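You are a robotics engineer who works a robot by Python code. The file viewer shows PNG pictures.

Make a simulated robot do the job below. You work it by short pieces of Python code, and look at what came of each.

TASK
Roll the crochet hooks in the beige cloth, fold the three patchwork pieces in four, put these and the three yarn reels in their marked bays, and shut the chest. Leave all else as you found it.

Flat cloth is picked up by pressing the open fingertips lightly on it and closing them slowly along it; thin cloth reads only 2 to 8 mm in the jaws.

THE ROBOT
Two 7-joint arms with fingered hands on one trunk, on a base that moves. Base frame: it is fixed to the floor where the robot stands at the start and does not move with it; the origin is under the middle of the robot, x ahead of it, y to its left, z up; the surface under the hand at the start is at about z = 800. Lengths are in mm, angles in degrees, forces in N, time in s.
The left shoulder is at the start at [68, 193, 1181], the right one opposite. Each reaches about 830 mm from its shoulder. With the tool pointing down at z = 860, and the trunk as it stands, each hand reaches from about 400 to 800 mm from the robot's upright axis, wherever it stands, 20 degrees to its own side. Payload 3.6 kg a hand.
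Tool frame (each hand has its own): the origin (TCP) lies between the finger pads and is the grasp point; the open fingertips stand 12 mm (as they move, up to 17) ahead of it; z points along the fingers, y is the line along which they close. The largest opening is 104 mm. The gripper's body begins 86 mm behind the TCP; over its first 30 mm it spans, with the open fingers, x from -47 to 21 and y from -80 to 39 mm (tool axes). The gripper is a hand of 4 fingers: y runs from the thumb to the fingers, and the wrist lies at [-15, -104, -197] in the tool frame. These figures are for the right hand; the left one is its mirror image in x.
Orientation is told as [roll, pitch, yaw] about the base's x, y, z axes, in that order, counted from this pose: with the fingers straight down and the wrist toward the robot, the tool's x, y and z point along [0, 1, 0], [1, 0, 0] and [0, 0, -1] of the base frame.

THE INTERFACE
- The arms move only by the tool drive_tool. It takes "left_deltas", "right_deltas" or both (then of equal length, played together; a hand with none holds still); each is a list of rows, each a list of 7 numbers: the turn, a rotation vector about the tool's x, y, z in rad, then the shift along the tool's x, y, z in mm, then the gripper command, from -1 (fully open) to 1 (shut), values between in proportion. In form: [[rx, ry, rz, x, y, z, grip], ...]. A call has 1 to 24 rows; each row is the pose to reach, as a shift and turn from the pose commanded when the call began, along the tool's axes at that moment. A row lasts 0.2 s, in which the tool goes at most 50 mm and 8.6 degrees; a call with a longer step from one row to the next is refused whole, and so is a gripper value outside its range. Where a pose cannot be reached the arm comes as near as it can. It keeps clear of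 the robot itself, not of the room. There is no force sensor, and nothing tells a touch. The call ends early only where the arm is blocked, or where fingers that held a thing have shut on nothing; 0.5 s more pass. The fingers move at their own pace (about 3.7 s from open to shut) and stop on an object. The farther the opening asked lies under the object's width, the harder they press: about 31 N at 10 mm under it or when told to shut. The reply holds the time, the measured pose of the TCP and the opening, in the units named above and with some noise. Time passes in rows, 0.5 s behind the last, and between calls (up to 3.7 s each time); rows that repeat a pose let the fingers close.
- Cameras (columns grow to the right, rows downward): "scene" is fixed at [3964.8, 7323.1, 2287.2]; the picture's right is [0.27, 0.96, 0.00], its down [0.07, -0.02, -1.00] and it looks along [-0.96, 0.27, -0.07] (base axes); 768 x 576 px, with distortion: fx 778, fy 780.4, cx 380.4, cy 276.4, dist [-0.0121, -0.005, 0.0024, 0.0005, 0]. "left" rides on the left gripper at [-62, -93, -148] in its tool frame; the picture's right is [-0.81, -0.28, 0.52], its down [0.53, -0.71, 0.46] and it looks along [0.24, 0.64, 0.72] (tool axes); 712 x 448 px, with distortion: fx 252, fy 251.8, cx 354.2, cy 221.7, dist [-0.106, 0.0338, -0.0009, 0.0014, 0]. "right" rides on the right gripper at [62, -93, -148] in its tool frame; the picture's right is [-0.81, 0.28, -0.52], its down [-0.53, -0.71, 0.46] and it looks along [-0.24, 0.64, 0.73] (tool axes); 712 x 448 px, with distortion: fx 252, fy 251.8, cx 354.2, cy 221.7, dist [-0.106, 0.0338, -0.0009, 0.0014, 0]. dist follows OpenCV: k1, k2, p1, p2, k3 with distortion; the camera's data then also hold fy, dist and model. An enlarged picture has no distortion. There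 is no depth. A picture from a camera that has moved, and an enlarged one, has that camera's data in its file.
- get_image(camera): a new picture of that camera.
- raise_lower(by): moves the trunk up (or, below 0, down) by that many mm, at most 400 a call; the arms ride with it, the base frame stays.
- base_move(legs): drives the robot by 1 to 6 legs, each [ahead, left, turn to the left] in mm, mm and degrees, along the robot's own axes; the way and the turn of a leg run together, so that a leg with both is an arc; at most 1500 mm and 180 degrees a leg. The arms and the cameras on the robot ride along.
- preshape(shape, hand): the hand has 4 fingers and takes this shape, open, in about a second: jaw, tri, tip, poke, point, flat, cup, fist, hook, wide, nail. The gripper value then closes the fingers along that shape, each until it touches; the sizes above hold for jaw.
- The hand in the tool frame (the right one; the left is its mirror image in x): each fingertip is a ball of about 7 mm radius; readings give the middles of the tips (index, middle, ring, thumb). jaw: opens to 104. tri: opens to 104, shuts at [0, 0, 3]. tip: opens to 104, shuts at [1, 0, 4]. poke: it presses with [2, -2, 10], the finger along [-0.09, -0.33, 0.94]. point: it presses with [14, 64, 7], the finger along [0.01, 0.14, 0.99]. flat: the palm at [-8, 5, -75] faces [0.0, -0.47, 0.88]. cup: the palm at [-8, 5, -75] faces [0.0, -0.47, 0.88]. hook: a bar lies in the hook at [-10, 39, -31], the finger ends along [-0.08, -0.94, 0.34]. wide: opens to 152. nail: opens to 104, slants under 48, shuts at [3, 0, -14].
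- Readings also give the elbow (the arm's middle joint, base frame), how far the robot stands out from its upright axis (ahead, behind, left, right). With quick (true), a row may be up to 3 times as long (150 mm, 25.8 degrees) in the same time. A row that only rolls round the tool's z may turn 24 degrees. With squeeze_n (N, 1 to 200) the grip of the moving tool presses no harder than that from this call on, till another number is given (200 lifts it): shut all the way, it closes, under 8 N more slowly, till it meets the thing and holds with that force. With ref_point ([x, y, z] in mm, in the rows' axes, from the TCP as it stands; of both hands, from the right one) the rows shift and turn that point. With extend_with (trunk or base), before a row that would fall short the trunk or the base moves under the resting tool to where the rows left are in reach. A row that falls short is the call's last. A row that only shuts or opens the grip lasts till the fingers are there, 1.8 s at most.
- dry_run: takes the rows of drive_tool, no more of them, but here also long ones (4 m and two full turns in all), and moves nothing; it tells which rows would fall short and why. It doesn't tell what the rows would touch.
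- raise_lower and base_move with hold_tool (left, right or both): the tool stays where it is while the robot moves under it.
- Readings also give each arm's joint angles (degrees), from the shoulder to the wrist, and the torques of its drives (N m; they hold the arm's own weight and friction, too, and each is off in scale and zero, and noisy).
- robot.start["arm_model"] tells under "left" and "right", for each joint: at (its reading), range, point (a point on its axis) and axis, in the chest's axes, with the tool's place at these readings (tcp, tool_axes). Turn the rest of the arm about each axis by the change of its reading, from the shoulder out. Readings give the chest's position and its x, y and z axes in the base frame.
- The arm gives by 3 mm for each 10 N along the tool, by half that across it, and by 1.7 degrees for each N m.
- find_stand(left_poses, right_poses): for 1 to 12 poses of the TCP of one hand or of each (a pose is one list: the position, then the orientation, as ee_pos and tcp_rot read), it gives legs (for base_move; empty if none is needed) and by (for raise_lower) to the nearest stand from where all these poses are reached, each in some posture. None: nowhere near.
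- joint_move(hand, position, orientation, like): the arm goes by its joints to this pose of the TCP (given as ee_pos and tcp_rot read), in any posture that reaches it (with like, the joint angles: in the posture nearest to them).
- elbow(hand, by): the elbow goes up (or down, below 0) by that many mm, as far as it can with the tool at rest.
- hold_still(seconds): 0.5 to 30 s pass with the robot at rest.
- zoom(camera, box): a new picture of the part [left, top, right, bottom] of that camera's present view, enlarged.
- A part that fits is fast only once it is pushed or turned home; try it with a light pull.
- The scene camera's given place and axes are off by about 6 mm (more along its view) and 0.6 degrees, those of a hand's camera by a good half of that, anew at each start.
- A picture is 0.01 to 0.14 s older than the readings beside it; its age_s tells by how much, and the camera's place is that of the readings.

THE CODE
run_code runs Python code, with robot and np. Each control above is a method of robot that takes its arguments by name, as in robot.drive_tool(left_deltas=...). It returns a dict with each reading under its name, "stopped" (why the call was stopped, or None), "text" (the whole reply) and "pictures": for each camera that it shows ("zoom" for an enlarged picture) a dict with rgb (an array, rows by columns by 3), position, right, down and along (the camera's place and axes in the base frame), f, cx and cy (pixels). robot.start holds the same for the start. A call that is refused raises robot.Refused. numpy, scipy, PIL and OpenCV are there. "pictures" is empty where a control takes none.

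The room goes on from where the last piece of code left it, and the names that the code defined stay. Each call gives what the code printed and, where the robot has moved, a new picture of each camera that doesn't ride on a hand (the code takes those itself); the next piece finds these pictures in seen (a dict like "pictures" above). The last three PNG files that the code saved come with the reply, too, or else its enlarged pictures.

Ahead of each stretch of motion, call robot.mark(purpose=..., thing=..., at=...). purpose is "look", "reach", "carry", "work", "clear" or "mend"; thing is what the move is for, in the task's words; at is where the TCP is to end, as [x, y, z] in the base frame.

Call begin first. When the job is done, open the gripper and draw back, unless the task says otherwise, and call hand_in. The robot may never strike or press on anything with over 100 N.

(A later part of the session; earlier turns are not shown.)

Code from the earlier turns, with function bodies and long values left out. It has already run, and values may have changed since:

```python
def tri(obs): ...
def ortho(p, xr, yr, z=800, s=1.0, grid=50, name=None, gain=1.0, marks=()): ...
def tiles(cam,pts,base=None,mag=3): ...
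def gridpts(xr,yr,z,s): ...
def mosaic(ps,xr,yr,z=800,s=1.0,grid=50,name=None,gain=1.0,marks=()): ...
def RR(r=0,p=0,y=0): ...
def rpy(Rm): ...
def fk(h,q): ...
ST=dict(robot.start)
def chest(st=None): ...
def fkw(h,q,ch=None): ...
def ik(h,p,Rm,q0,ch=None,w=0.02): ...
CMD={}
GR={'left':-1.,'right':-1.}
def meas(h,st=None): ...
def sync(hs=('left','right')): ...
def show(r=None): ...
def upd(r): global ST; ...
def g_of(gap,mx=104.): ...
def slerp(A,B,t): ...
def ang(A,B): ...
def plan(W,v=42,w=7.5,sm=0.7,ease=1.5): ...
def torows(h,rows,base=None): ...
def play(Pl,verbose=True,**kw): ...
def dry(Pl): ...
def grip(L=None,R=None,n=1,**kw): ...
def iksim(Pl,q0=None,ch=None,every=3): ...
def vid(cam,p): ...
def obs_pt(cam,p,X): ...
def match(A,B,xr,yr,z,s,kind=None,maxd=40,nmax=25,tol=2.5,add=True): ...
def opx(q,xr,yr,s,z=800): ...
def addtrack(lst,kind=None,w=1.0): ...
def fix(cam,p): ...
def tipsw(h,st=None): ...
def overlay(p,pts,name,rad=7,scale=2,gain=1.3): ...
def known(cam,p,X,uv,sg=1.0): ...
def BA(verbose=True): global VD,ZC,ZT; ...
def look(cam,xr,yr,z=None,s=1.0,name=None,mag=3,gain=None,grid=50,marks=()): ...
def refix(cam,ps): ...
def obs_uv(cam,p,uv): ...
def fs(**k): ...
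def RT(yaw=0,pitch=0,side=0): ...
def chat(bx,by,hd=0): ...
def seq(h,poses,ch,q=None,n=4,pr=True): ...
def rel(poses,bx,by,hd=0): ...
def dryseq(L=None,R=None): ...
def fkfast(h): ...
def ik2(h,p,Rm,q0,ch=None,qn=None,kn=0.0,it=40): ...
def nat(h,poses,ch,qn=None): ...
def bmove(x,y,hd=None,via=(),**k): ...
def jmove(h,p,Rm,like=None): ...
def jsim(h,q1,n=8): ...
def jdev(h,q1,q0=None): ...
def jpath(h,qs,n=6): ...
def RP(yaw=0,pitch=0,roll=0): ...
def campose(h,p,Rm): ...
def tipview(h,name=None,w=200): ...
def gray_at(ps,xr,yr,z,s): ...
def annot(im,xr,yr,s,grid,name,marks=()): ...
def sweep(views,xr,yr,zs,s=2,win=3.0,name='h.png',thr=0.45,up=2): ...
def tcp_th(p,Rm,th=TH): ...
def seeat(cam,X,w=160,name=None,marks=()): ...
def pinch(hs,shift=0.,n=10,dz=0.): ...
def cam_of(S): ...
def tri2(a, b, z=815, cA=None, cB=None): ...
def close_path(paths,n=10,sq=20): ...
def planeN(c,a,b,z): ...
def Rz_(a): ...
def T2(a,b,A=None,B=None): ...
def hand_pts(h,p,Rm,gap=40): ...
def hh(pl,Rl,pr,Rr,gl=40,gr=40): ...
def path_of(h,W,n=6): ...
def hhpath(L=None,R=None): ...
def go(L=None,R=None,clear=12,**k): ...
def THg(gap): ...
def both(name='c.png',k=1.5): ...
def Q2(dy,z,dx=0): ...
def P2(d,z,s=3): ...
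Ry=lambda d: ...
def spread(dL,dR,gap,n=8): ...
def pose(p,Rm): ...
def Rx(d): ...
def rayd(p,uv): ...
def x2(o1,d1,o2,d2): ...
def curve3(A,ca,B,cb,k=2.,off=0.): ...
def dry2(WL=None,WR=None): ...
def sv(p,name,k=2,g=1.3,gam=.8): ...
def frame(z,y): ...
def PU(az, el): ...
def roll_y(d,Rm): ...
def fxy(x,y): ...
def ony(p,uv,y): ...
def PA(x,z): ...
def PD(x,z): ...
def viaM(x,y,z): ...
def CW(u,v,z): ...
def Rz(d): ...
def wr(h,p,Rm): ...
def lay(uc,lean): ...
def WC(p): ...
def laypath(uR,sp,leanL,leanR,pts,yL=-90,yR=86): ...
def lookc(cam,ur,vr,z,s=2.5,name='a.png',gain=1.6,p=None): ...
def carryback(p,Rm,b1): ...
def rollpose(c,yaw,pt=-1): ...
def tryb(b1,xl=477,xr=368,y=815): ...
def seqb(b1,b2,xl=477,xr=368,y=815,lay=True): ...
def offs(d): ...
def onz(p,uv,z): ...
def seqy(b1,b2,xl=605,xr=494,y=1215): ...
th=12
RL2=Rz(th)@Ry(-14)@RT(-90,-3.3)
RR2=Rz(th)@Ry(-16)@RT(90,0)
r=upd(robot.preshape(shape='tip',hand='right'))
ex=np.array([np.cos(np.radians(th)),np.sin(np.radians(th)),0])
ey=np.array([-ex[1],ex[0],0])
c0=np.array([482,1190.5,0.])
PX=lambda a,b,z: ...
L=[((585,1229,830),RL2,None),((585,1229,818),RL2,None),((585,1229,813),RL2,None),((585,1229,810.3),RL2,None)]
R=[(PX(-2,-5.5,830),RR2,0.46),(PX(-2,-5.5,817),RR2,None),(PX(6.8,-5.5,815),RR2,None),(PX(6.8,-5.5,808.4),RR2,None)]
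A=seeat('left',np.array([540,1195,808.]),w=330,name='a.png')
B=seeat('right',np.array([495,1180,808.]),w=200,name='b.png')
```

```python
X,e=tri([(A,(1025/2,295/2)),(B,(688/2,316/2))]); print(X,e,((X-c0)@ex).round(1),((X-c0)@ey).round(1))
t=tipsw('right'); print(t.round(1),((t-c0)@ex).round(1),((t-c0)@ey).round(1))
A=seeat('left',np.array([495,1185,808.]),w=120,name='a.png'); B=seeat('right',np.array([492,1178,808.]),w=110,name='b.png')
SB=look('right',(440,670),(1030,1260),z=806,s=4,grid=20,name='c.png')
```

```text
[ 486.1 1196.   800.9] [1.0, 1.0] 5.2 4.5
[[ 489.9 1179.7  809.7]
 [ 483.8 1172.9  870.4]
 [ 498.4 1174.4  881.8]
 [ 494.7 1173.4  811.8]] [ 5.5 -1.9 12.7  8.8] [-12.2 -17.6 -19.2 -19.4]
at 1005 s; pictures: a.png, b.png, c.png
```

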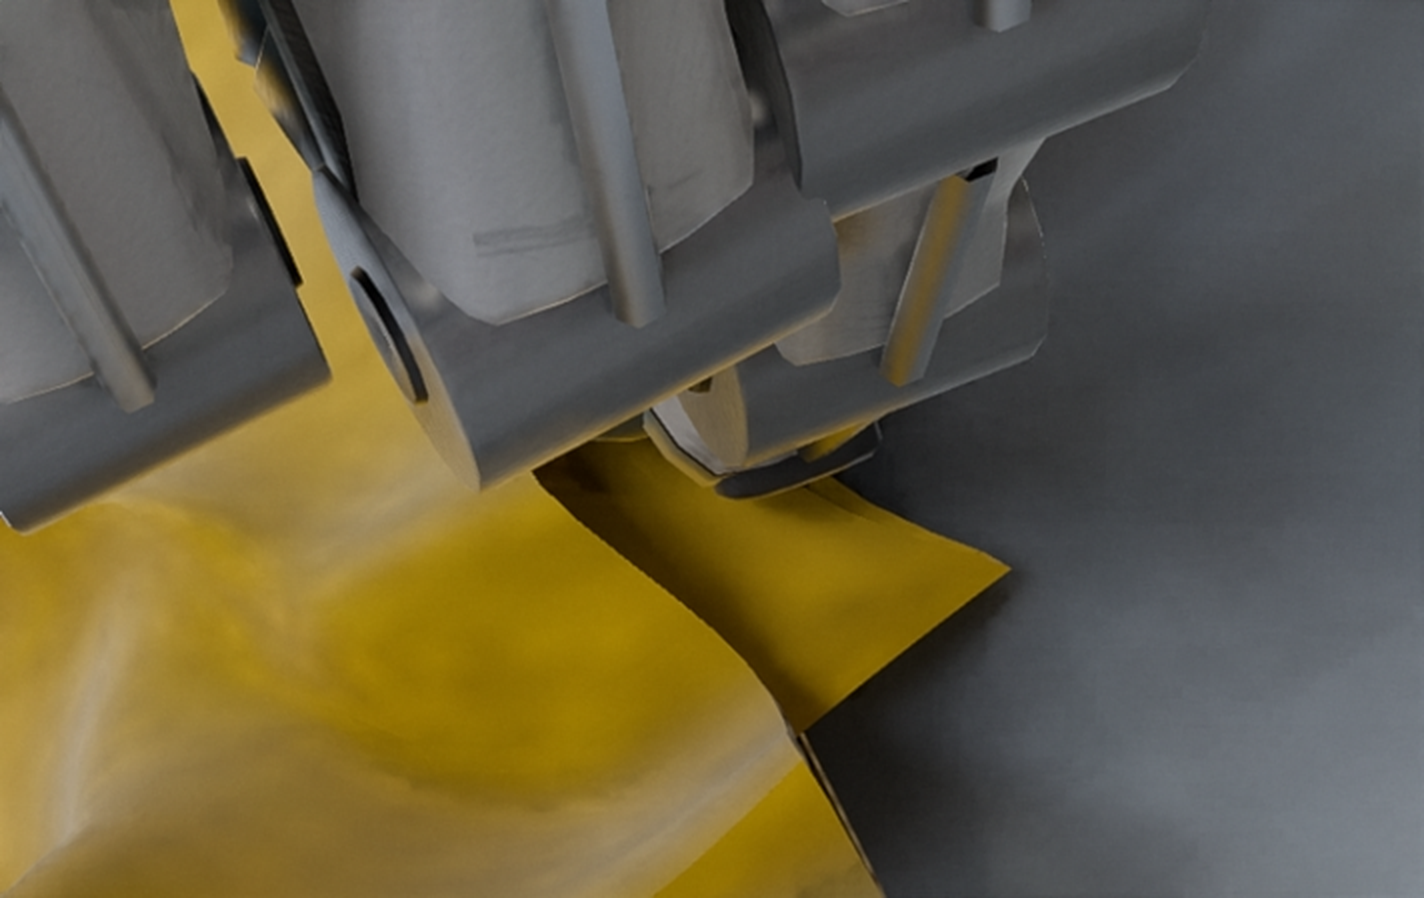

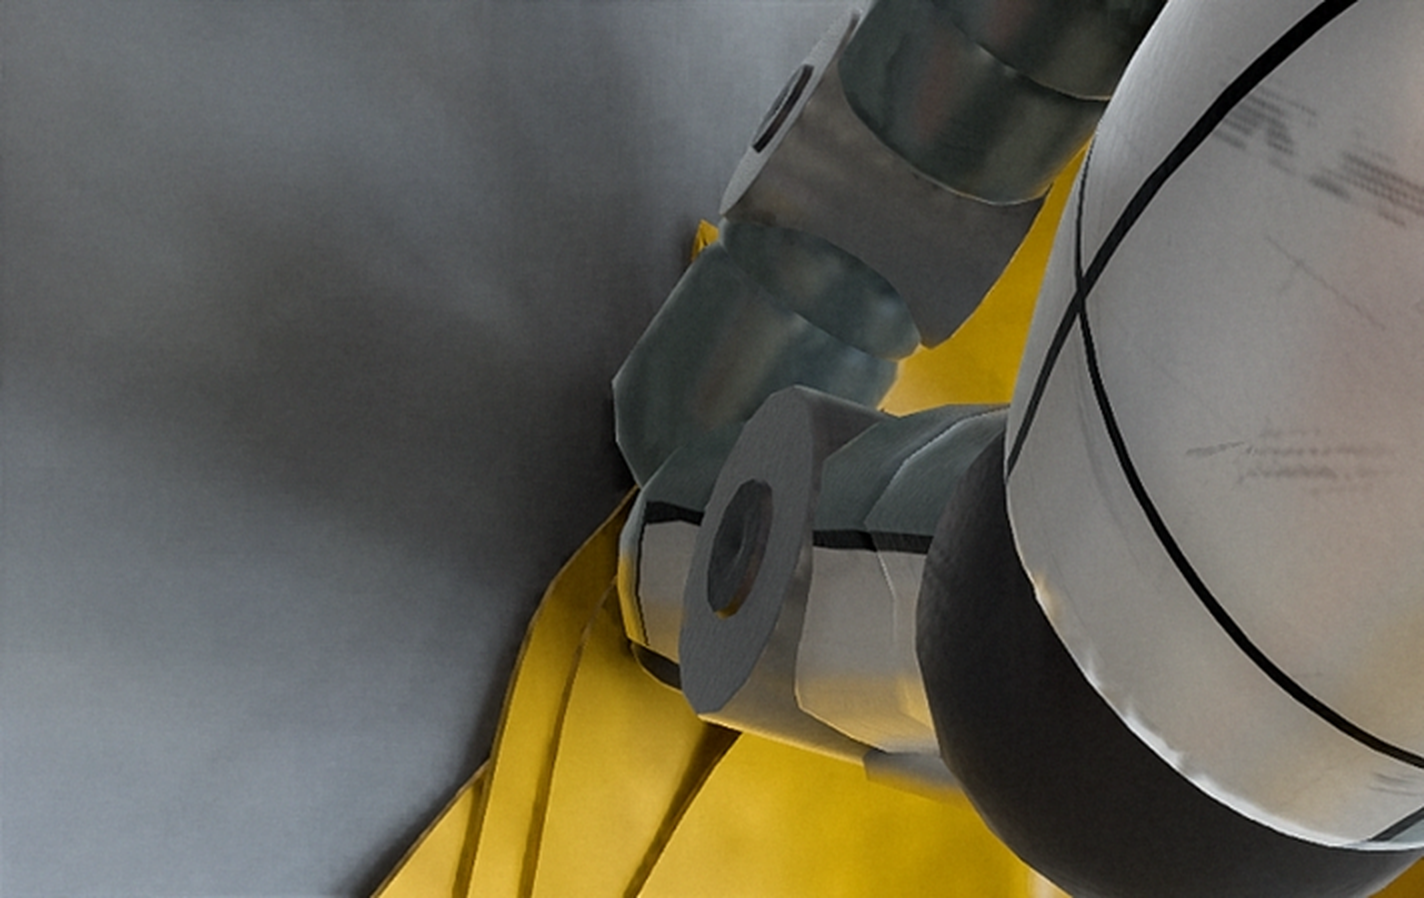

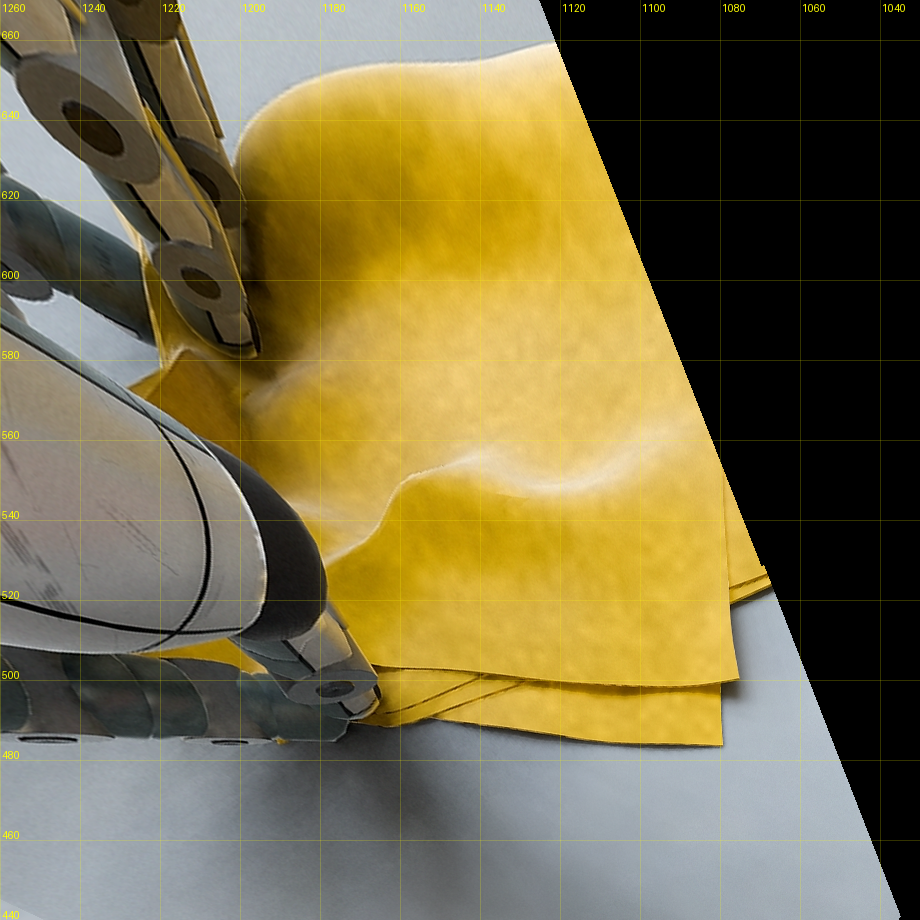

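```python
robot.mark(purpose='mend',thing='the folded yellow patchwork piece',at=[590,1200,868])
RL3=Rz(th)@Ry(-6)@RT(-90,-3.3)
pl=CMD['left'][0].copy()
L=[(pl,RL2,None),(pl+np.array([0,-3,22]),RL2,None),(pl+np.array([2,-14,60]),RL3,None)]
R=[(PX(4,-17,820),RR2,None),(PX(-16,-14,835),RR2,0.6),(PX(-22,-10,858),RR2,0.3)]
d=dryseq(L=[w[:2] for w in L],R=[w[:2] for w in R])
if 'every row is in reach' in d['text']:
    go(L=L,R=R,v=10)
    print(tipsw('right').round(1))
    A=seeat('left',np.array([530,1190,830.]),w=330,name='a.png'); B=seeat('right',np.array([500,1180,830.]),w=260,name='b.png')
```

```text
every row is in reach
NOTE ["left joints allow a turn about the tool's z of: [130.0, -80.0]", "right joints allow a turn about the tool's z of: [140.0, -120.0]"]
left rows 10 at [ 590.7 1200.6  870.7] [6.2, -3.4, -78.3] err [0.4 0.6 0.1] 0.2 gap 7.0 q [82, 53, -62, 90, 98, -58, -56]
right rows 10 at [ 462.3 1176.2  858.2] [-16.1, 0.0, 102.2] err [-0.3  0.1  0.2] 0.2 gap 35.4 q [101, 13, -98, 101, 66, -43, -14]
[[ 458.2 1201.1  855.2]
 [ 457.6 1172.3  905.2]
 [ 472.7 1170.7  918.9]
 [ 468.2 1151.2  855.7]]
at 1008 s; pictures: scene, a.png, b.png
```

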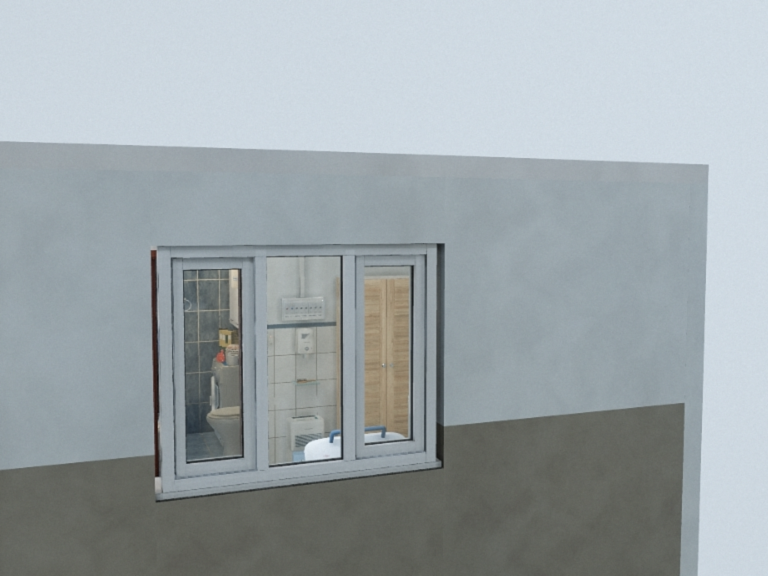

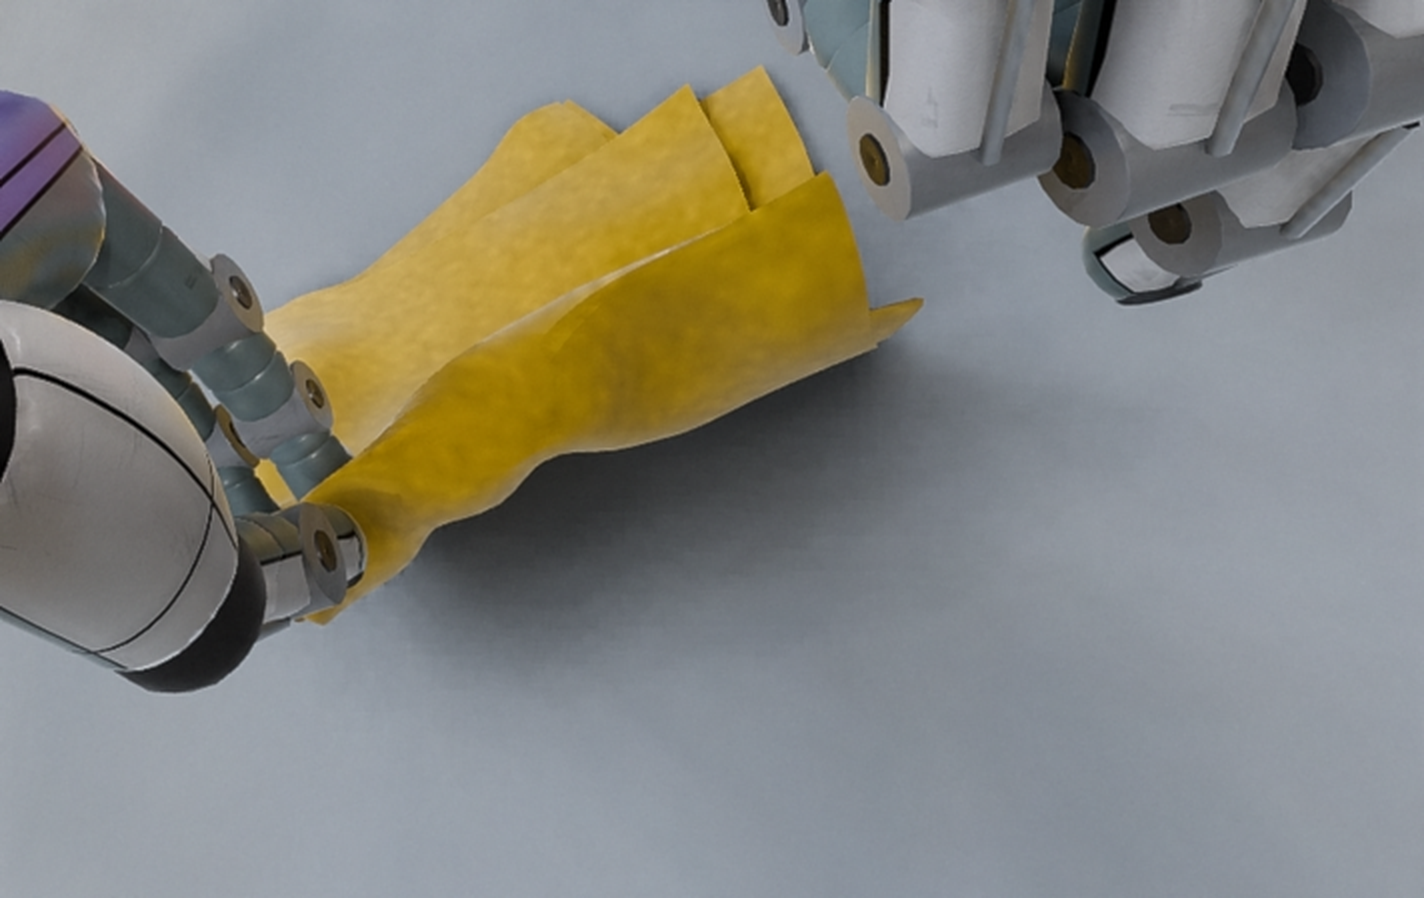

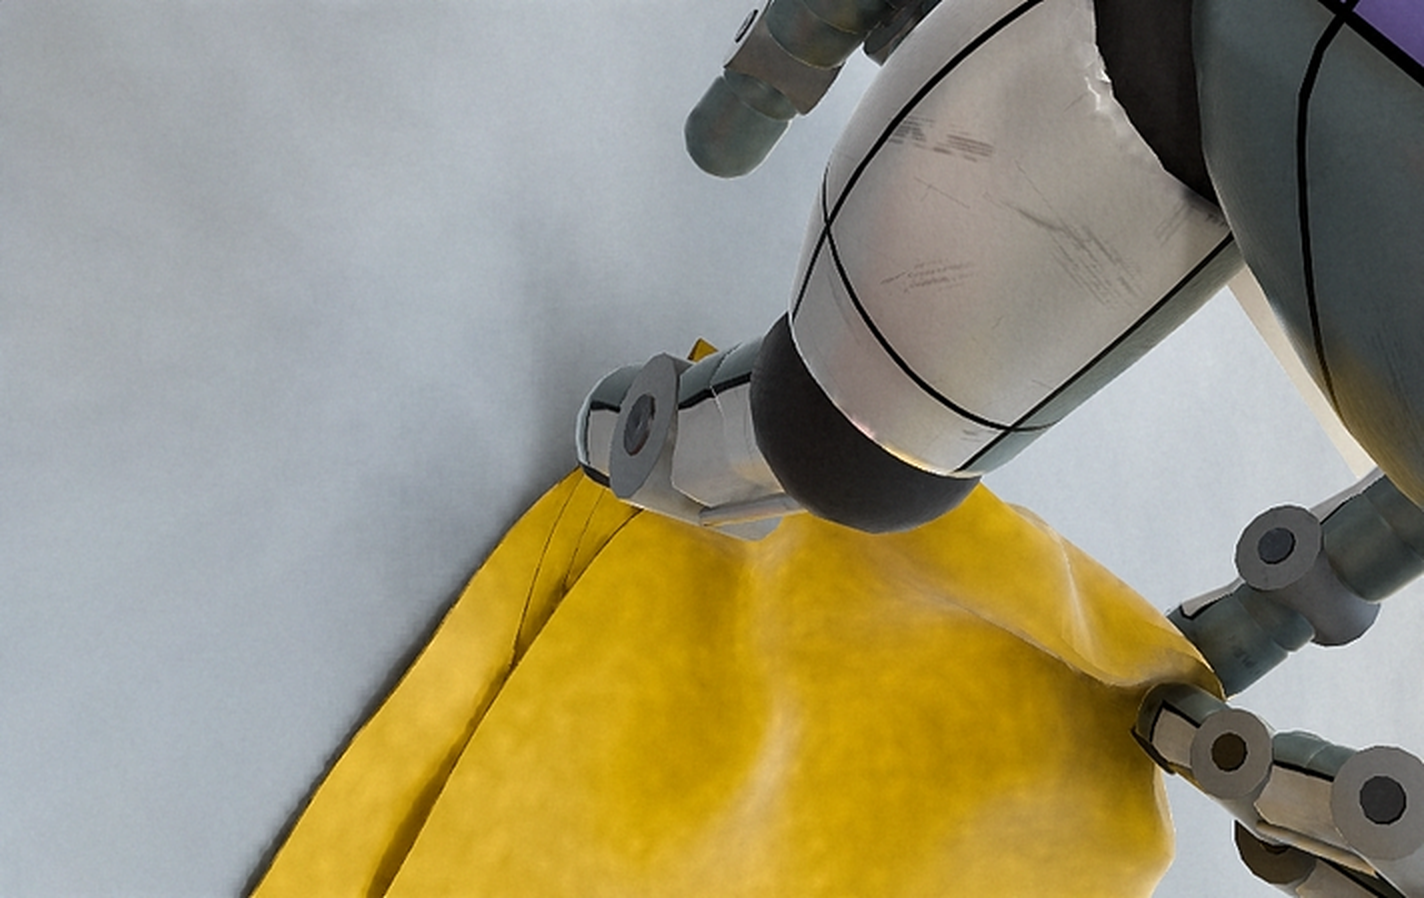

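```python
X,e=tri([(A,(922/2,300/2)),(B,(700/2,338/2))]); print(X,e,((X-c0)@ex).round(1),((X-c0)@ey).round(1))
A2=seeat('left',X,w=110,name='a.png'); B2=seeat('right',X,w=120,name='b.png')
SB=look('right',(440,670),(1030,1260),z=806,s=4,grid=20,name='c.png')
```

```text
[ 484.  1184.8  836.4] [0.9, 0.9] 0.8 -6.0
at 1008 s; pictures: a.png, b.png, c.png
```

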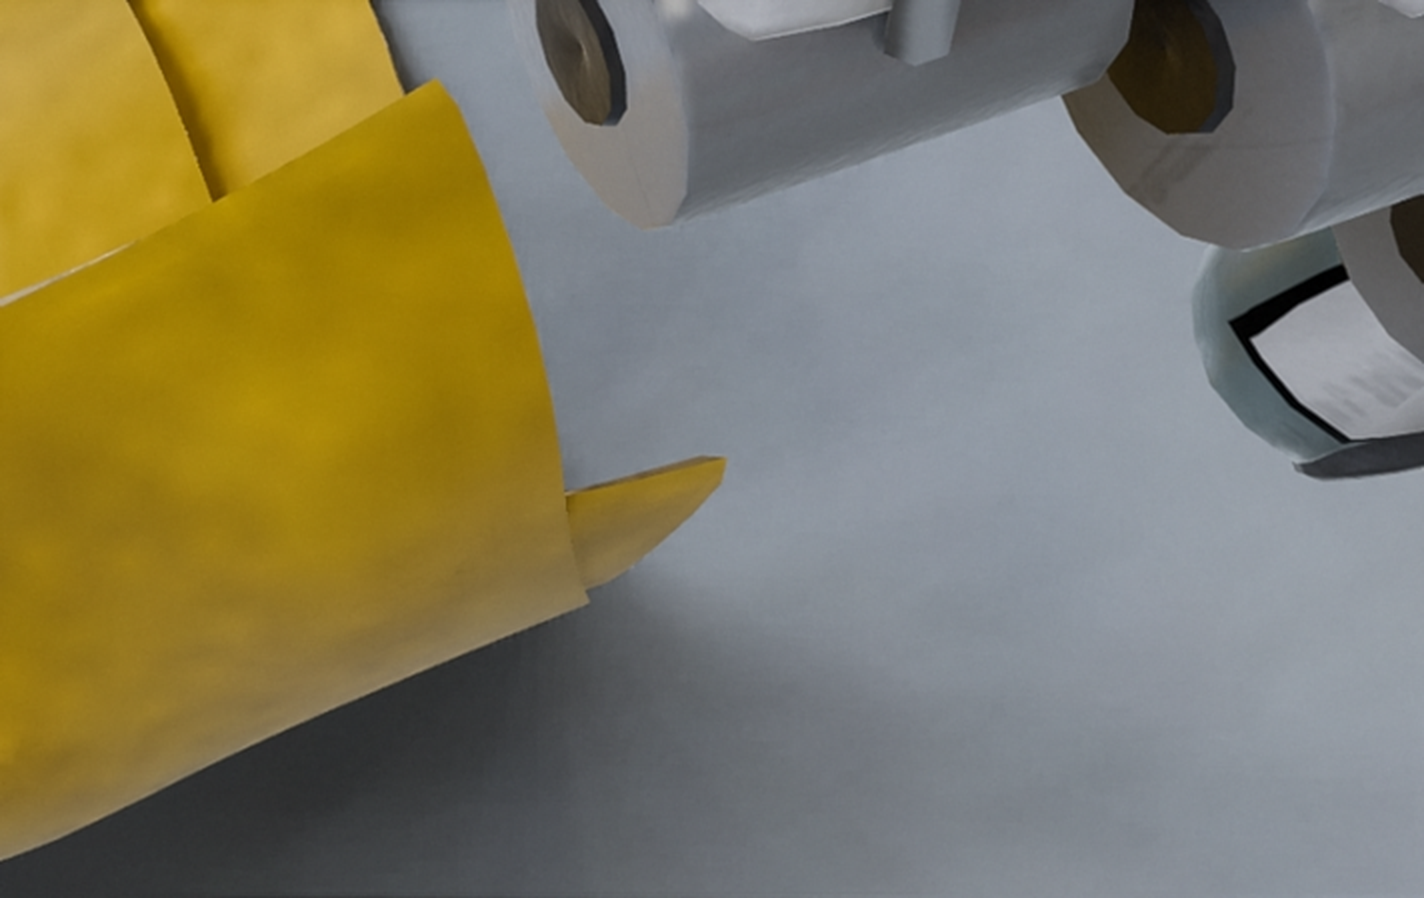

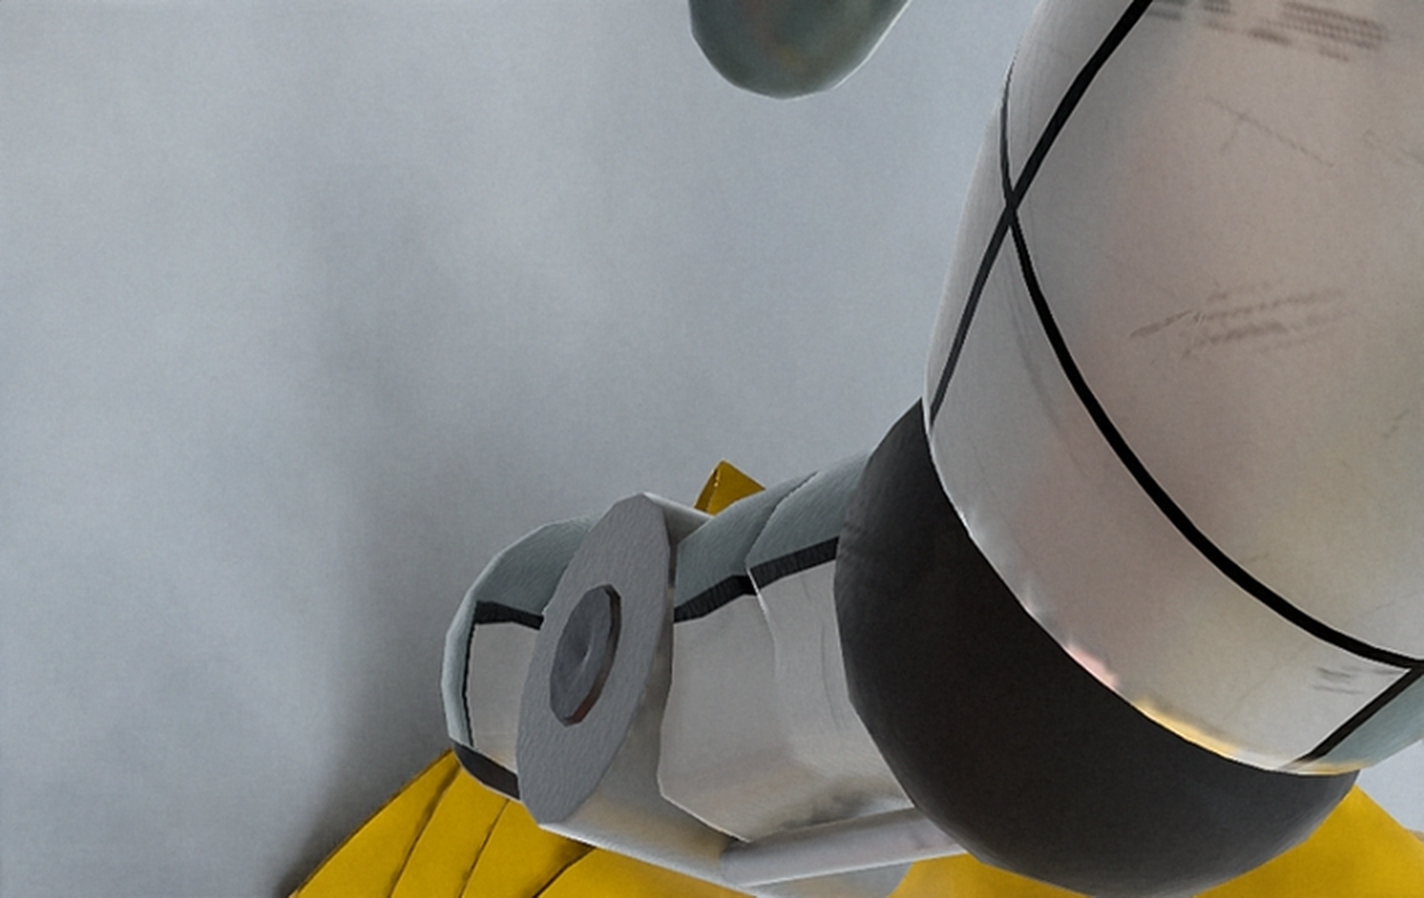

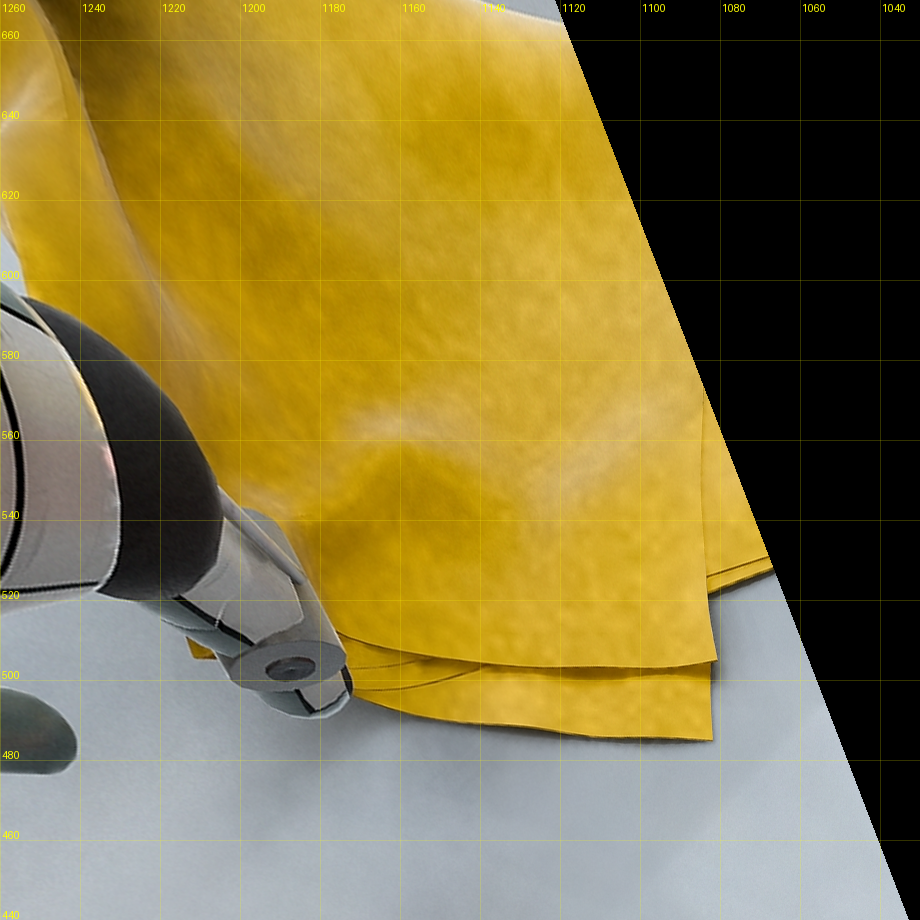

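```python
RR3=Rz(th)@Ry(-18)@RT(90,10)
R=[(PX(-16,-8.5,836),RR3,g_of(18)),(PX(7.0,-8.5,830.5),RR3,g_of(18))]
print(hh(*CMD['left'],R[-1][0],RR3,5,18))
d=dryseq(R=[w[:2] for w in R])
if 'every row is in reach' in d['text']:
    go(R=R,v=9)
    t=tipsw('right'); print(t.round(1),((t-c0)@ex).round(1),((t-c0)@ey).round(1))
    A2=seeat('left',X,w=130,name='a.png'); B2=seeat('right',X,w=130,name='b.png')
```

```text
55.27067842890801
every row is in reach
NOTE ["right joints allow a turn about the tool's z of: [130.0, -80.0]"]
right rows 7 at [ 490.6 1184.2  830.6] [-18.1, 9.6, 98.8] err [-0.   0.6  0.1] 0.2 gap 17.6 q [102, 5, -101, 91, 62, -48, -12]
[[ 489.5 1199.   823.7]
 [ 483.6 1187.   878.1]
 [ 497.  1188.5  891.1]
 [ 493.8 1167.8  830.2]] [ 9.1  0.9 14.2  6.8] [  6.7  -3.7  -5.1 -24.7]
at 1010 s; pictures: scene, a.png, b.png
```

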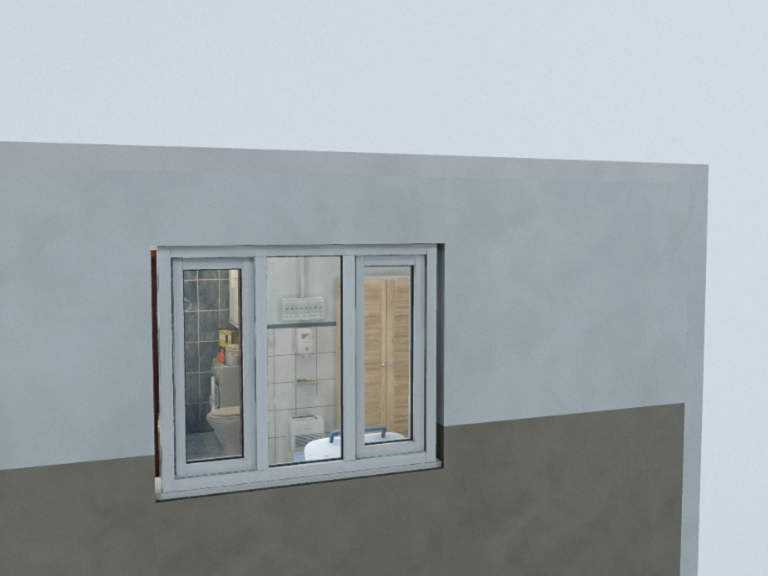

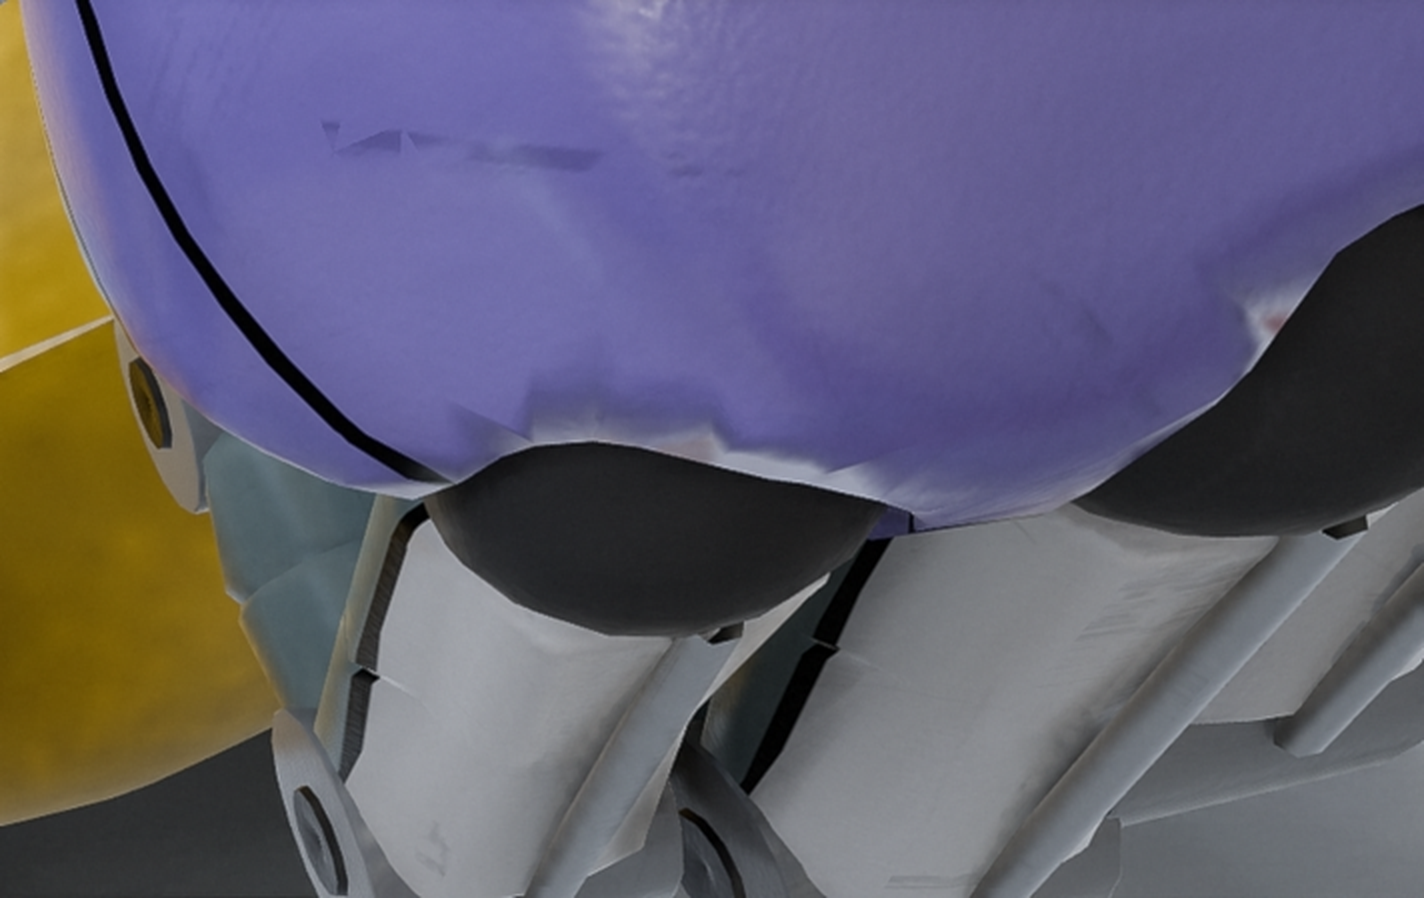

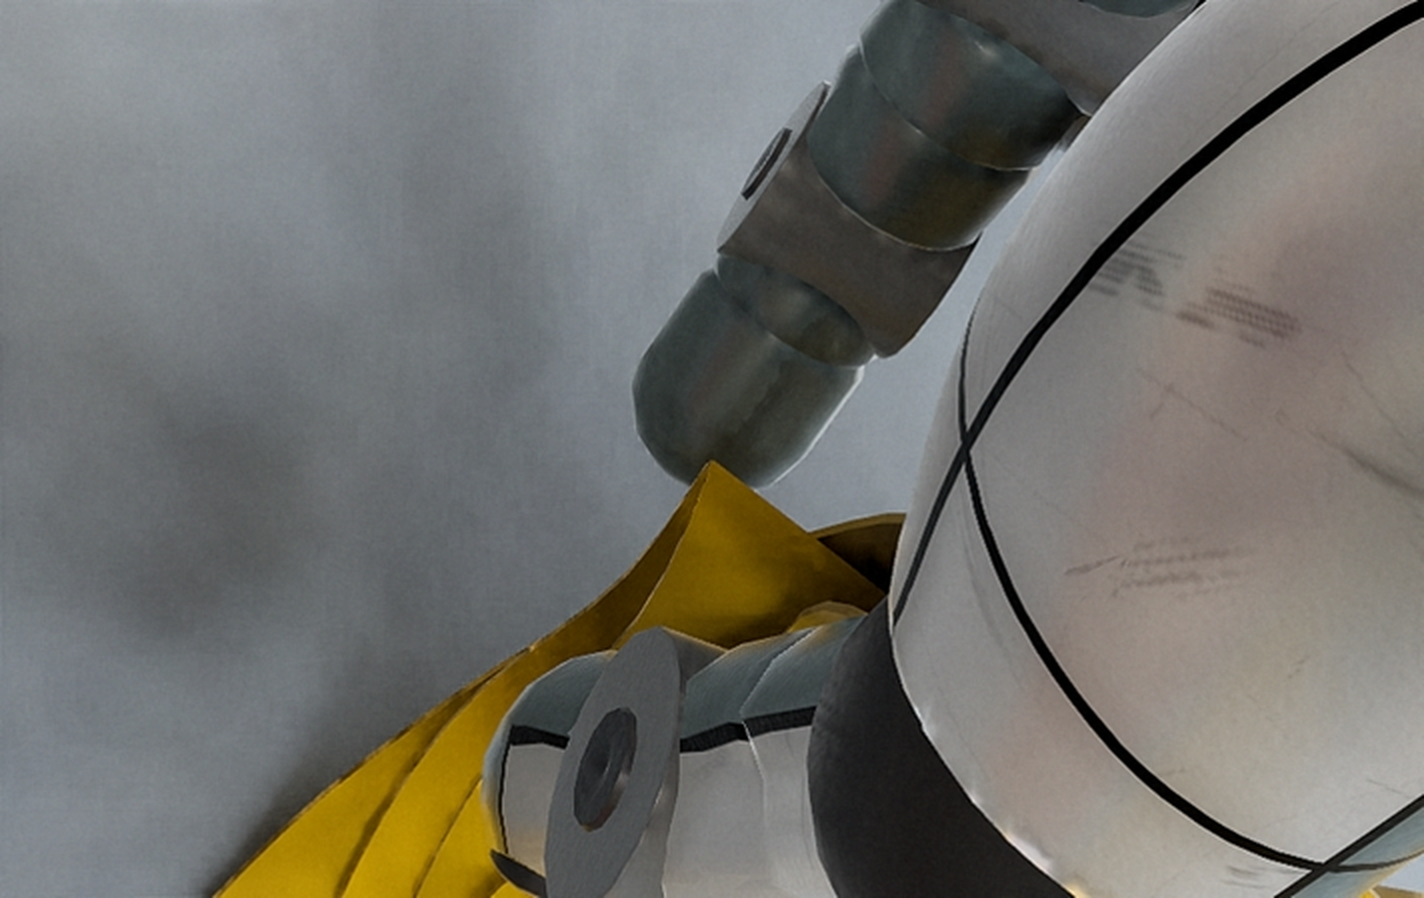

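```python
close_path({'right':(PX(8.8,-8.5,830.5),None)},n=8,sq=9)
t=tipsw('right'); print(t.round(1),((t-c0)@ex).round(1),((t-c0)@ey).round(1))
B2=seeat('right',X,w=130,name='b.png')
```

```text
right [491.7, 1184.6, 830.5] gap 8.4 [[2.2, 6.1, 2.8], [-8.4, -1.6, -57.9], [-24.8, -5.0, -65.1], [0.3, -8.5, 1.9]]
[[ 489.7 1189.8  826.2]
 [ 480.5 1190.9  887.6]
 [ 493.9 1191.6  900. ]
 [ 493.3 1176.   830. ]] [ 7.4 -1.4 11.9  8.1] [ -2.3   0.7  -1.4 -16.5]
at 1012 s; pictures: scene, b.png
```

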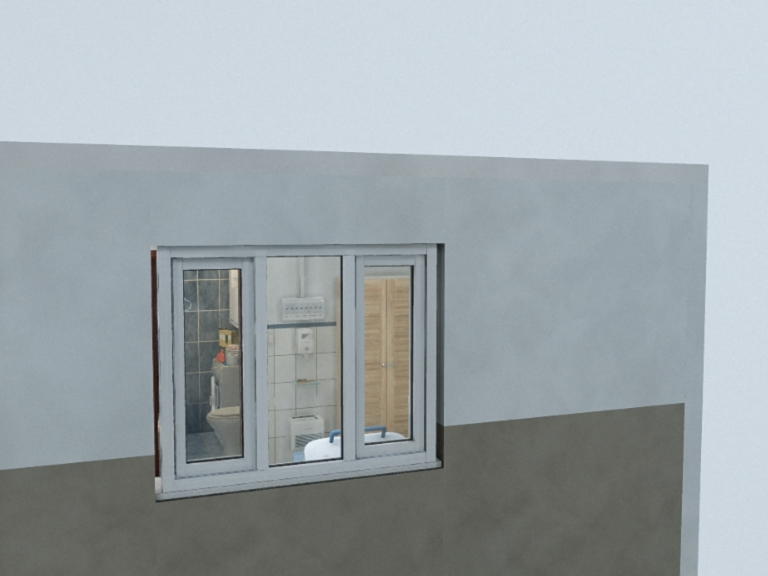

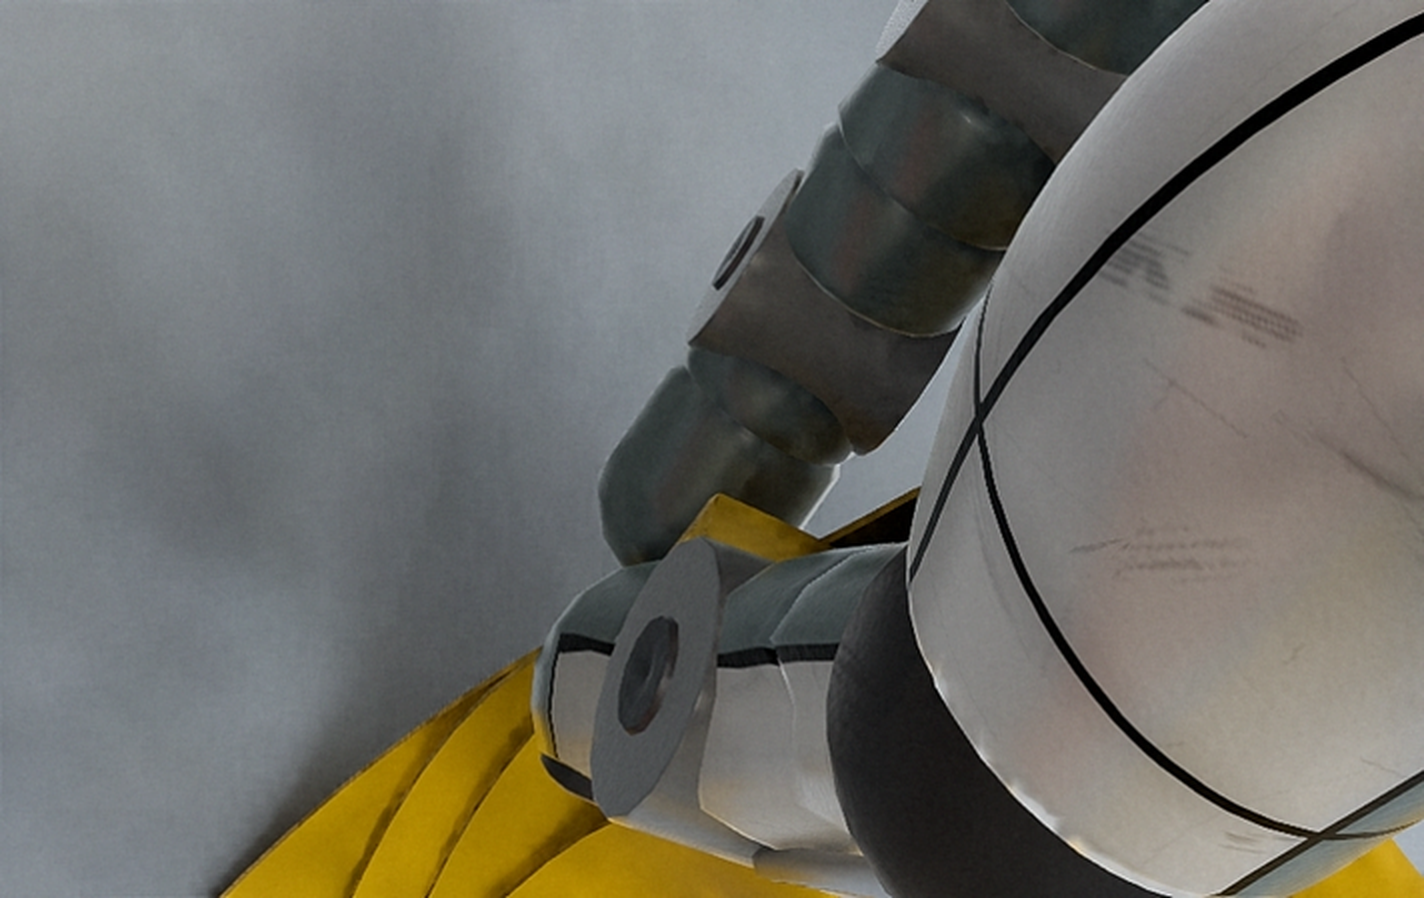

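```python
pl=CMD['left'][0].copy(); pr=CMD['right'][0].copy(); D=np.linalg.norm(pl-pr); print(D)
def onD(dirxy,z,D):
    d=np.array(dirxy,float); d/=np.linalg.norm(d); hz=np.sqrt(D**2-(z-pl[2])**2); return np.r_[pl[:2]+d*hz,z]
R=[(onD((-99,-12),850,D-1),Rz(th)@Ry(-16)@RT(88,8),None),(onD((-99,-8),872,D-1.5),Rz(th)@Ry(-14)@RT(86,5),None)]
print([w[0].round(1) for w in R],hh(*CMD['left'],*R[-1][:2],5,5))
go(R=R,v=7)
print(ST['right_fingertips'])
P=CMD['right'][0]
A2=seeat('left',P+np.array([25,-20,-20]),w=300,name='a.png'); B2=seeat('right',P+np.array([5,-10,-20]),w=220,name='b.png')
SB=look('right',(440,670),(1030,1260),z=806,s=4,grid=20,name='c.png')
```

```text
107.01791536954221
[array([ 487.1, 1187.5,  850. ]), array([ 485.1, 1191.5,  872. ])] 37.4173944473732
NOTE ["right joints allow a turn about the tool's z of: [120.0, -80.0]"]
right rows 8 at [ 485.2 1191.9  872.3] [-13.9, 4.1, 97.0] err [0.1 0.4 0.3] 0.3 gap 8.4 q [104, 7, -96, 94, 69, -49, -11]
[[2.2, 6.1, 2.8], [-8.4, -1.6, -57.9], [-25.3, -4.6, -65.8], [0.3, -8.5, 1.9]]
at 1014 s; pictures: scene, a.png, b.png, c.png
```

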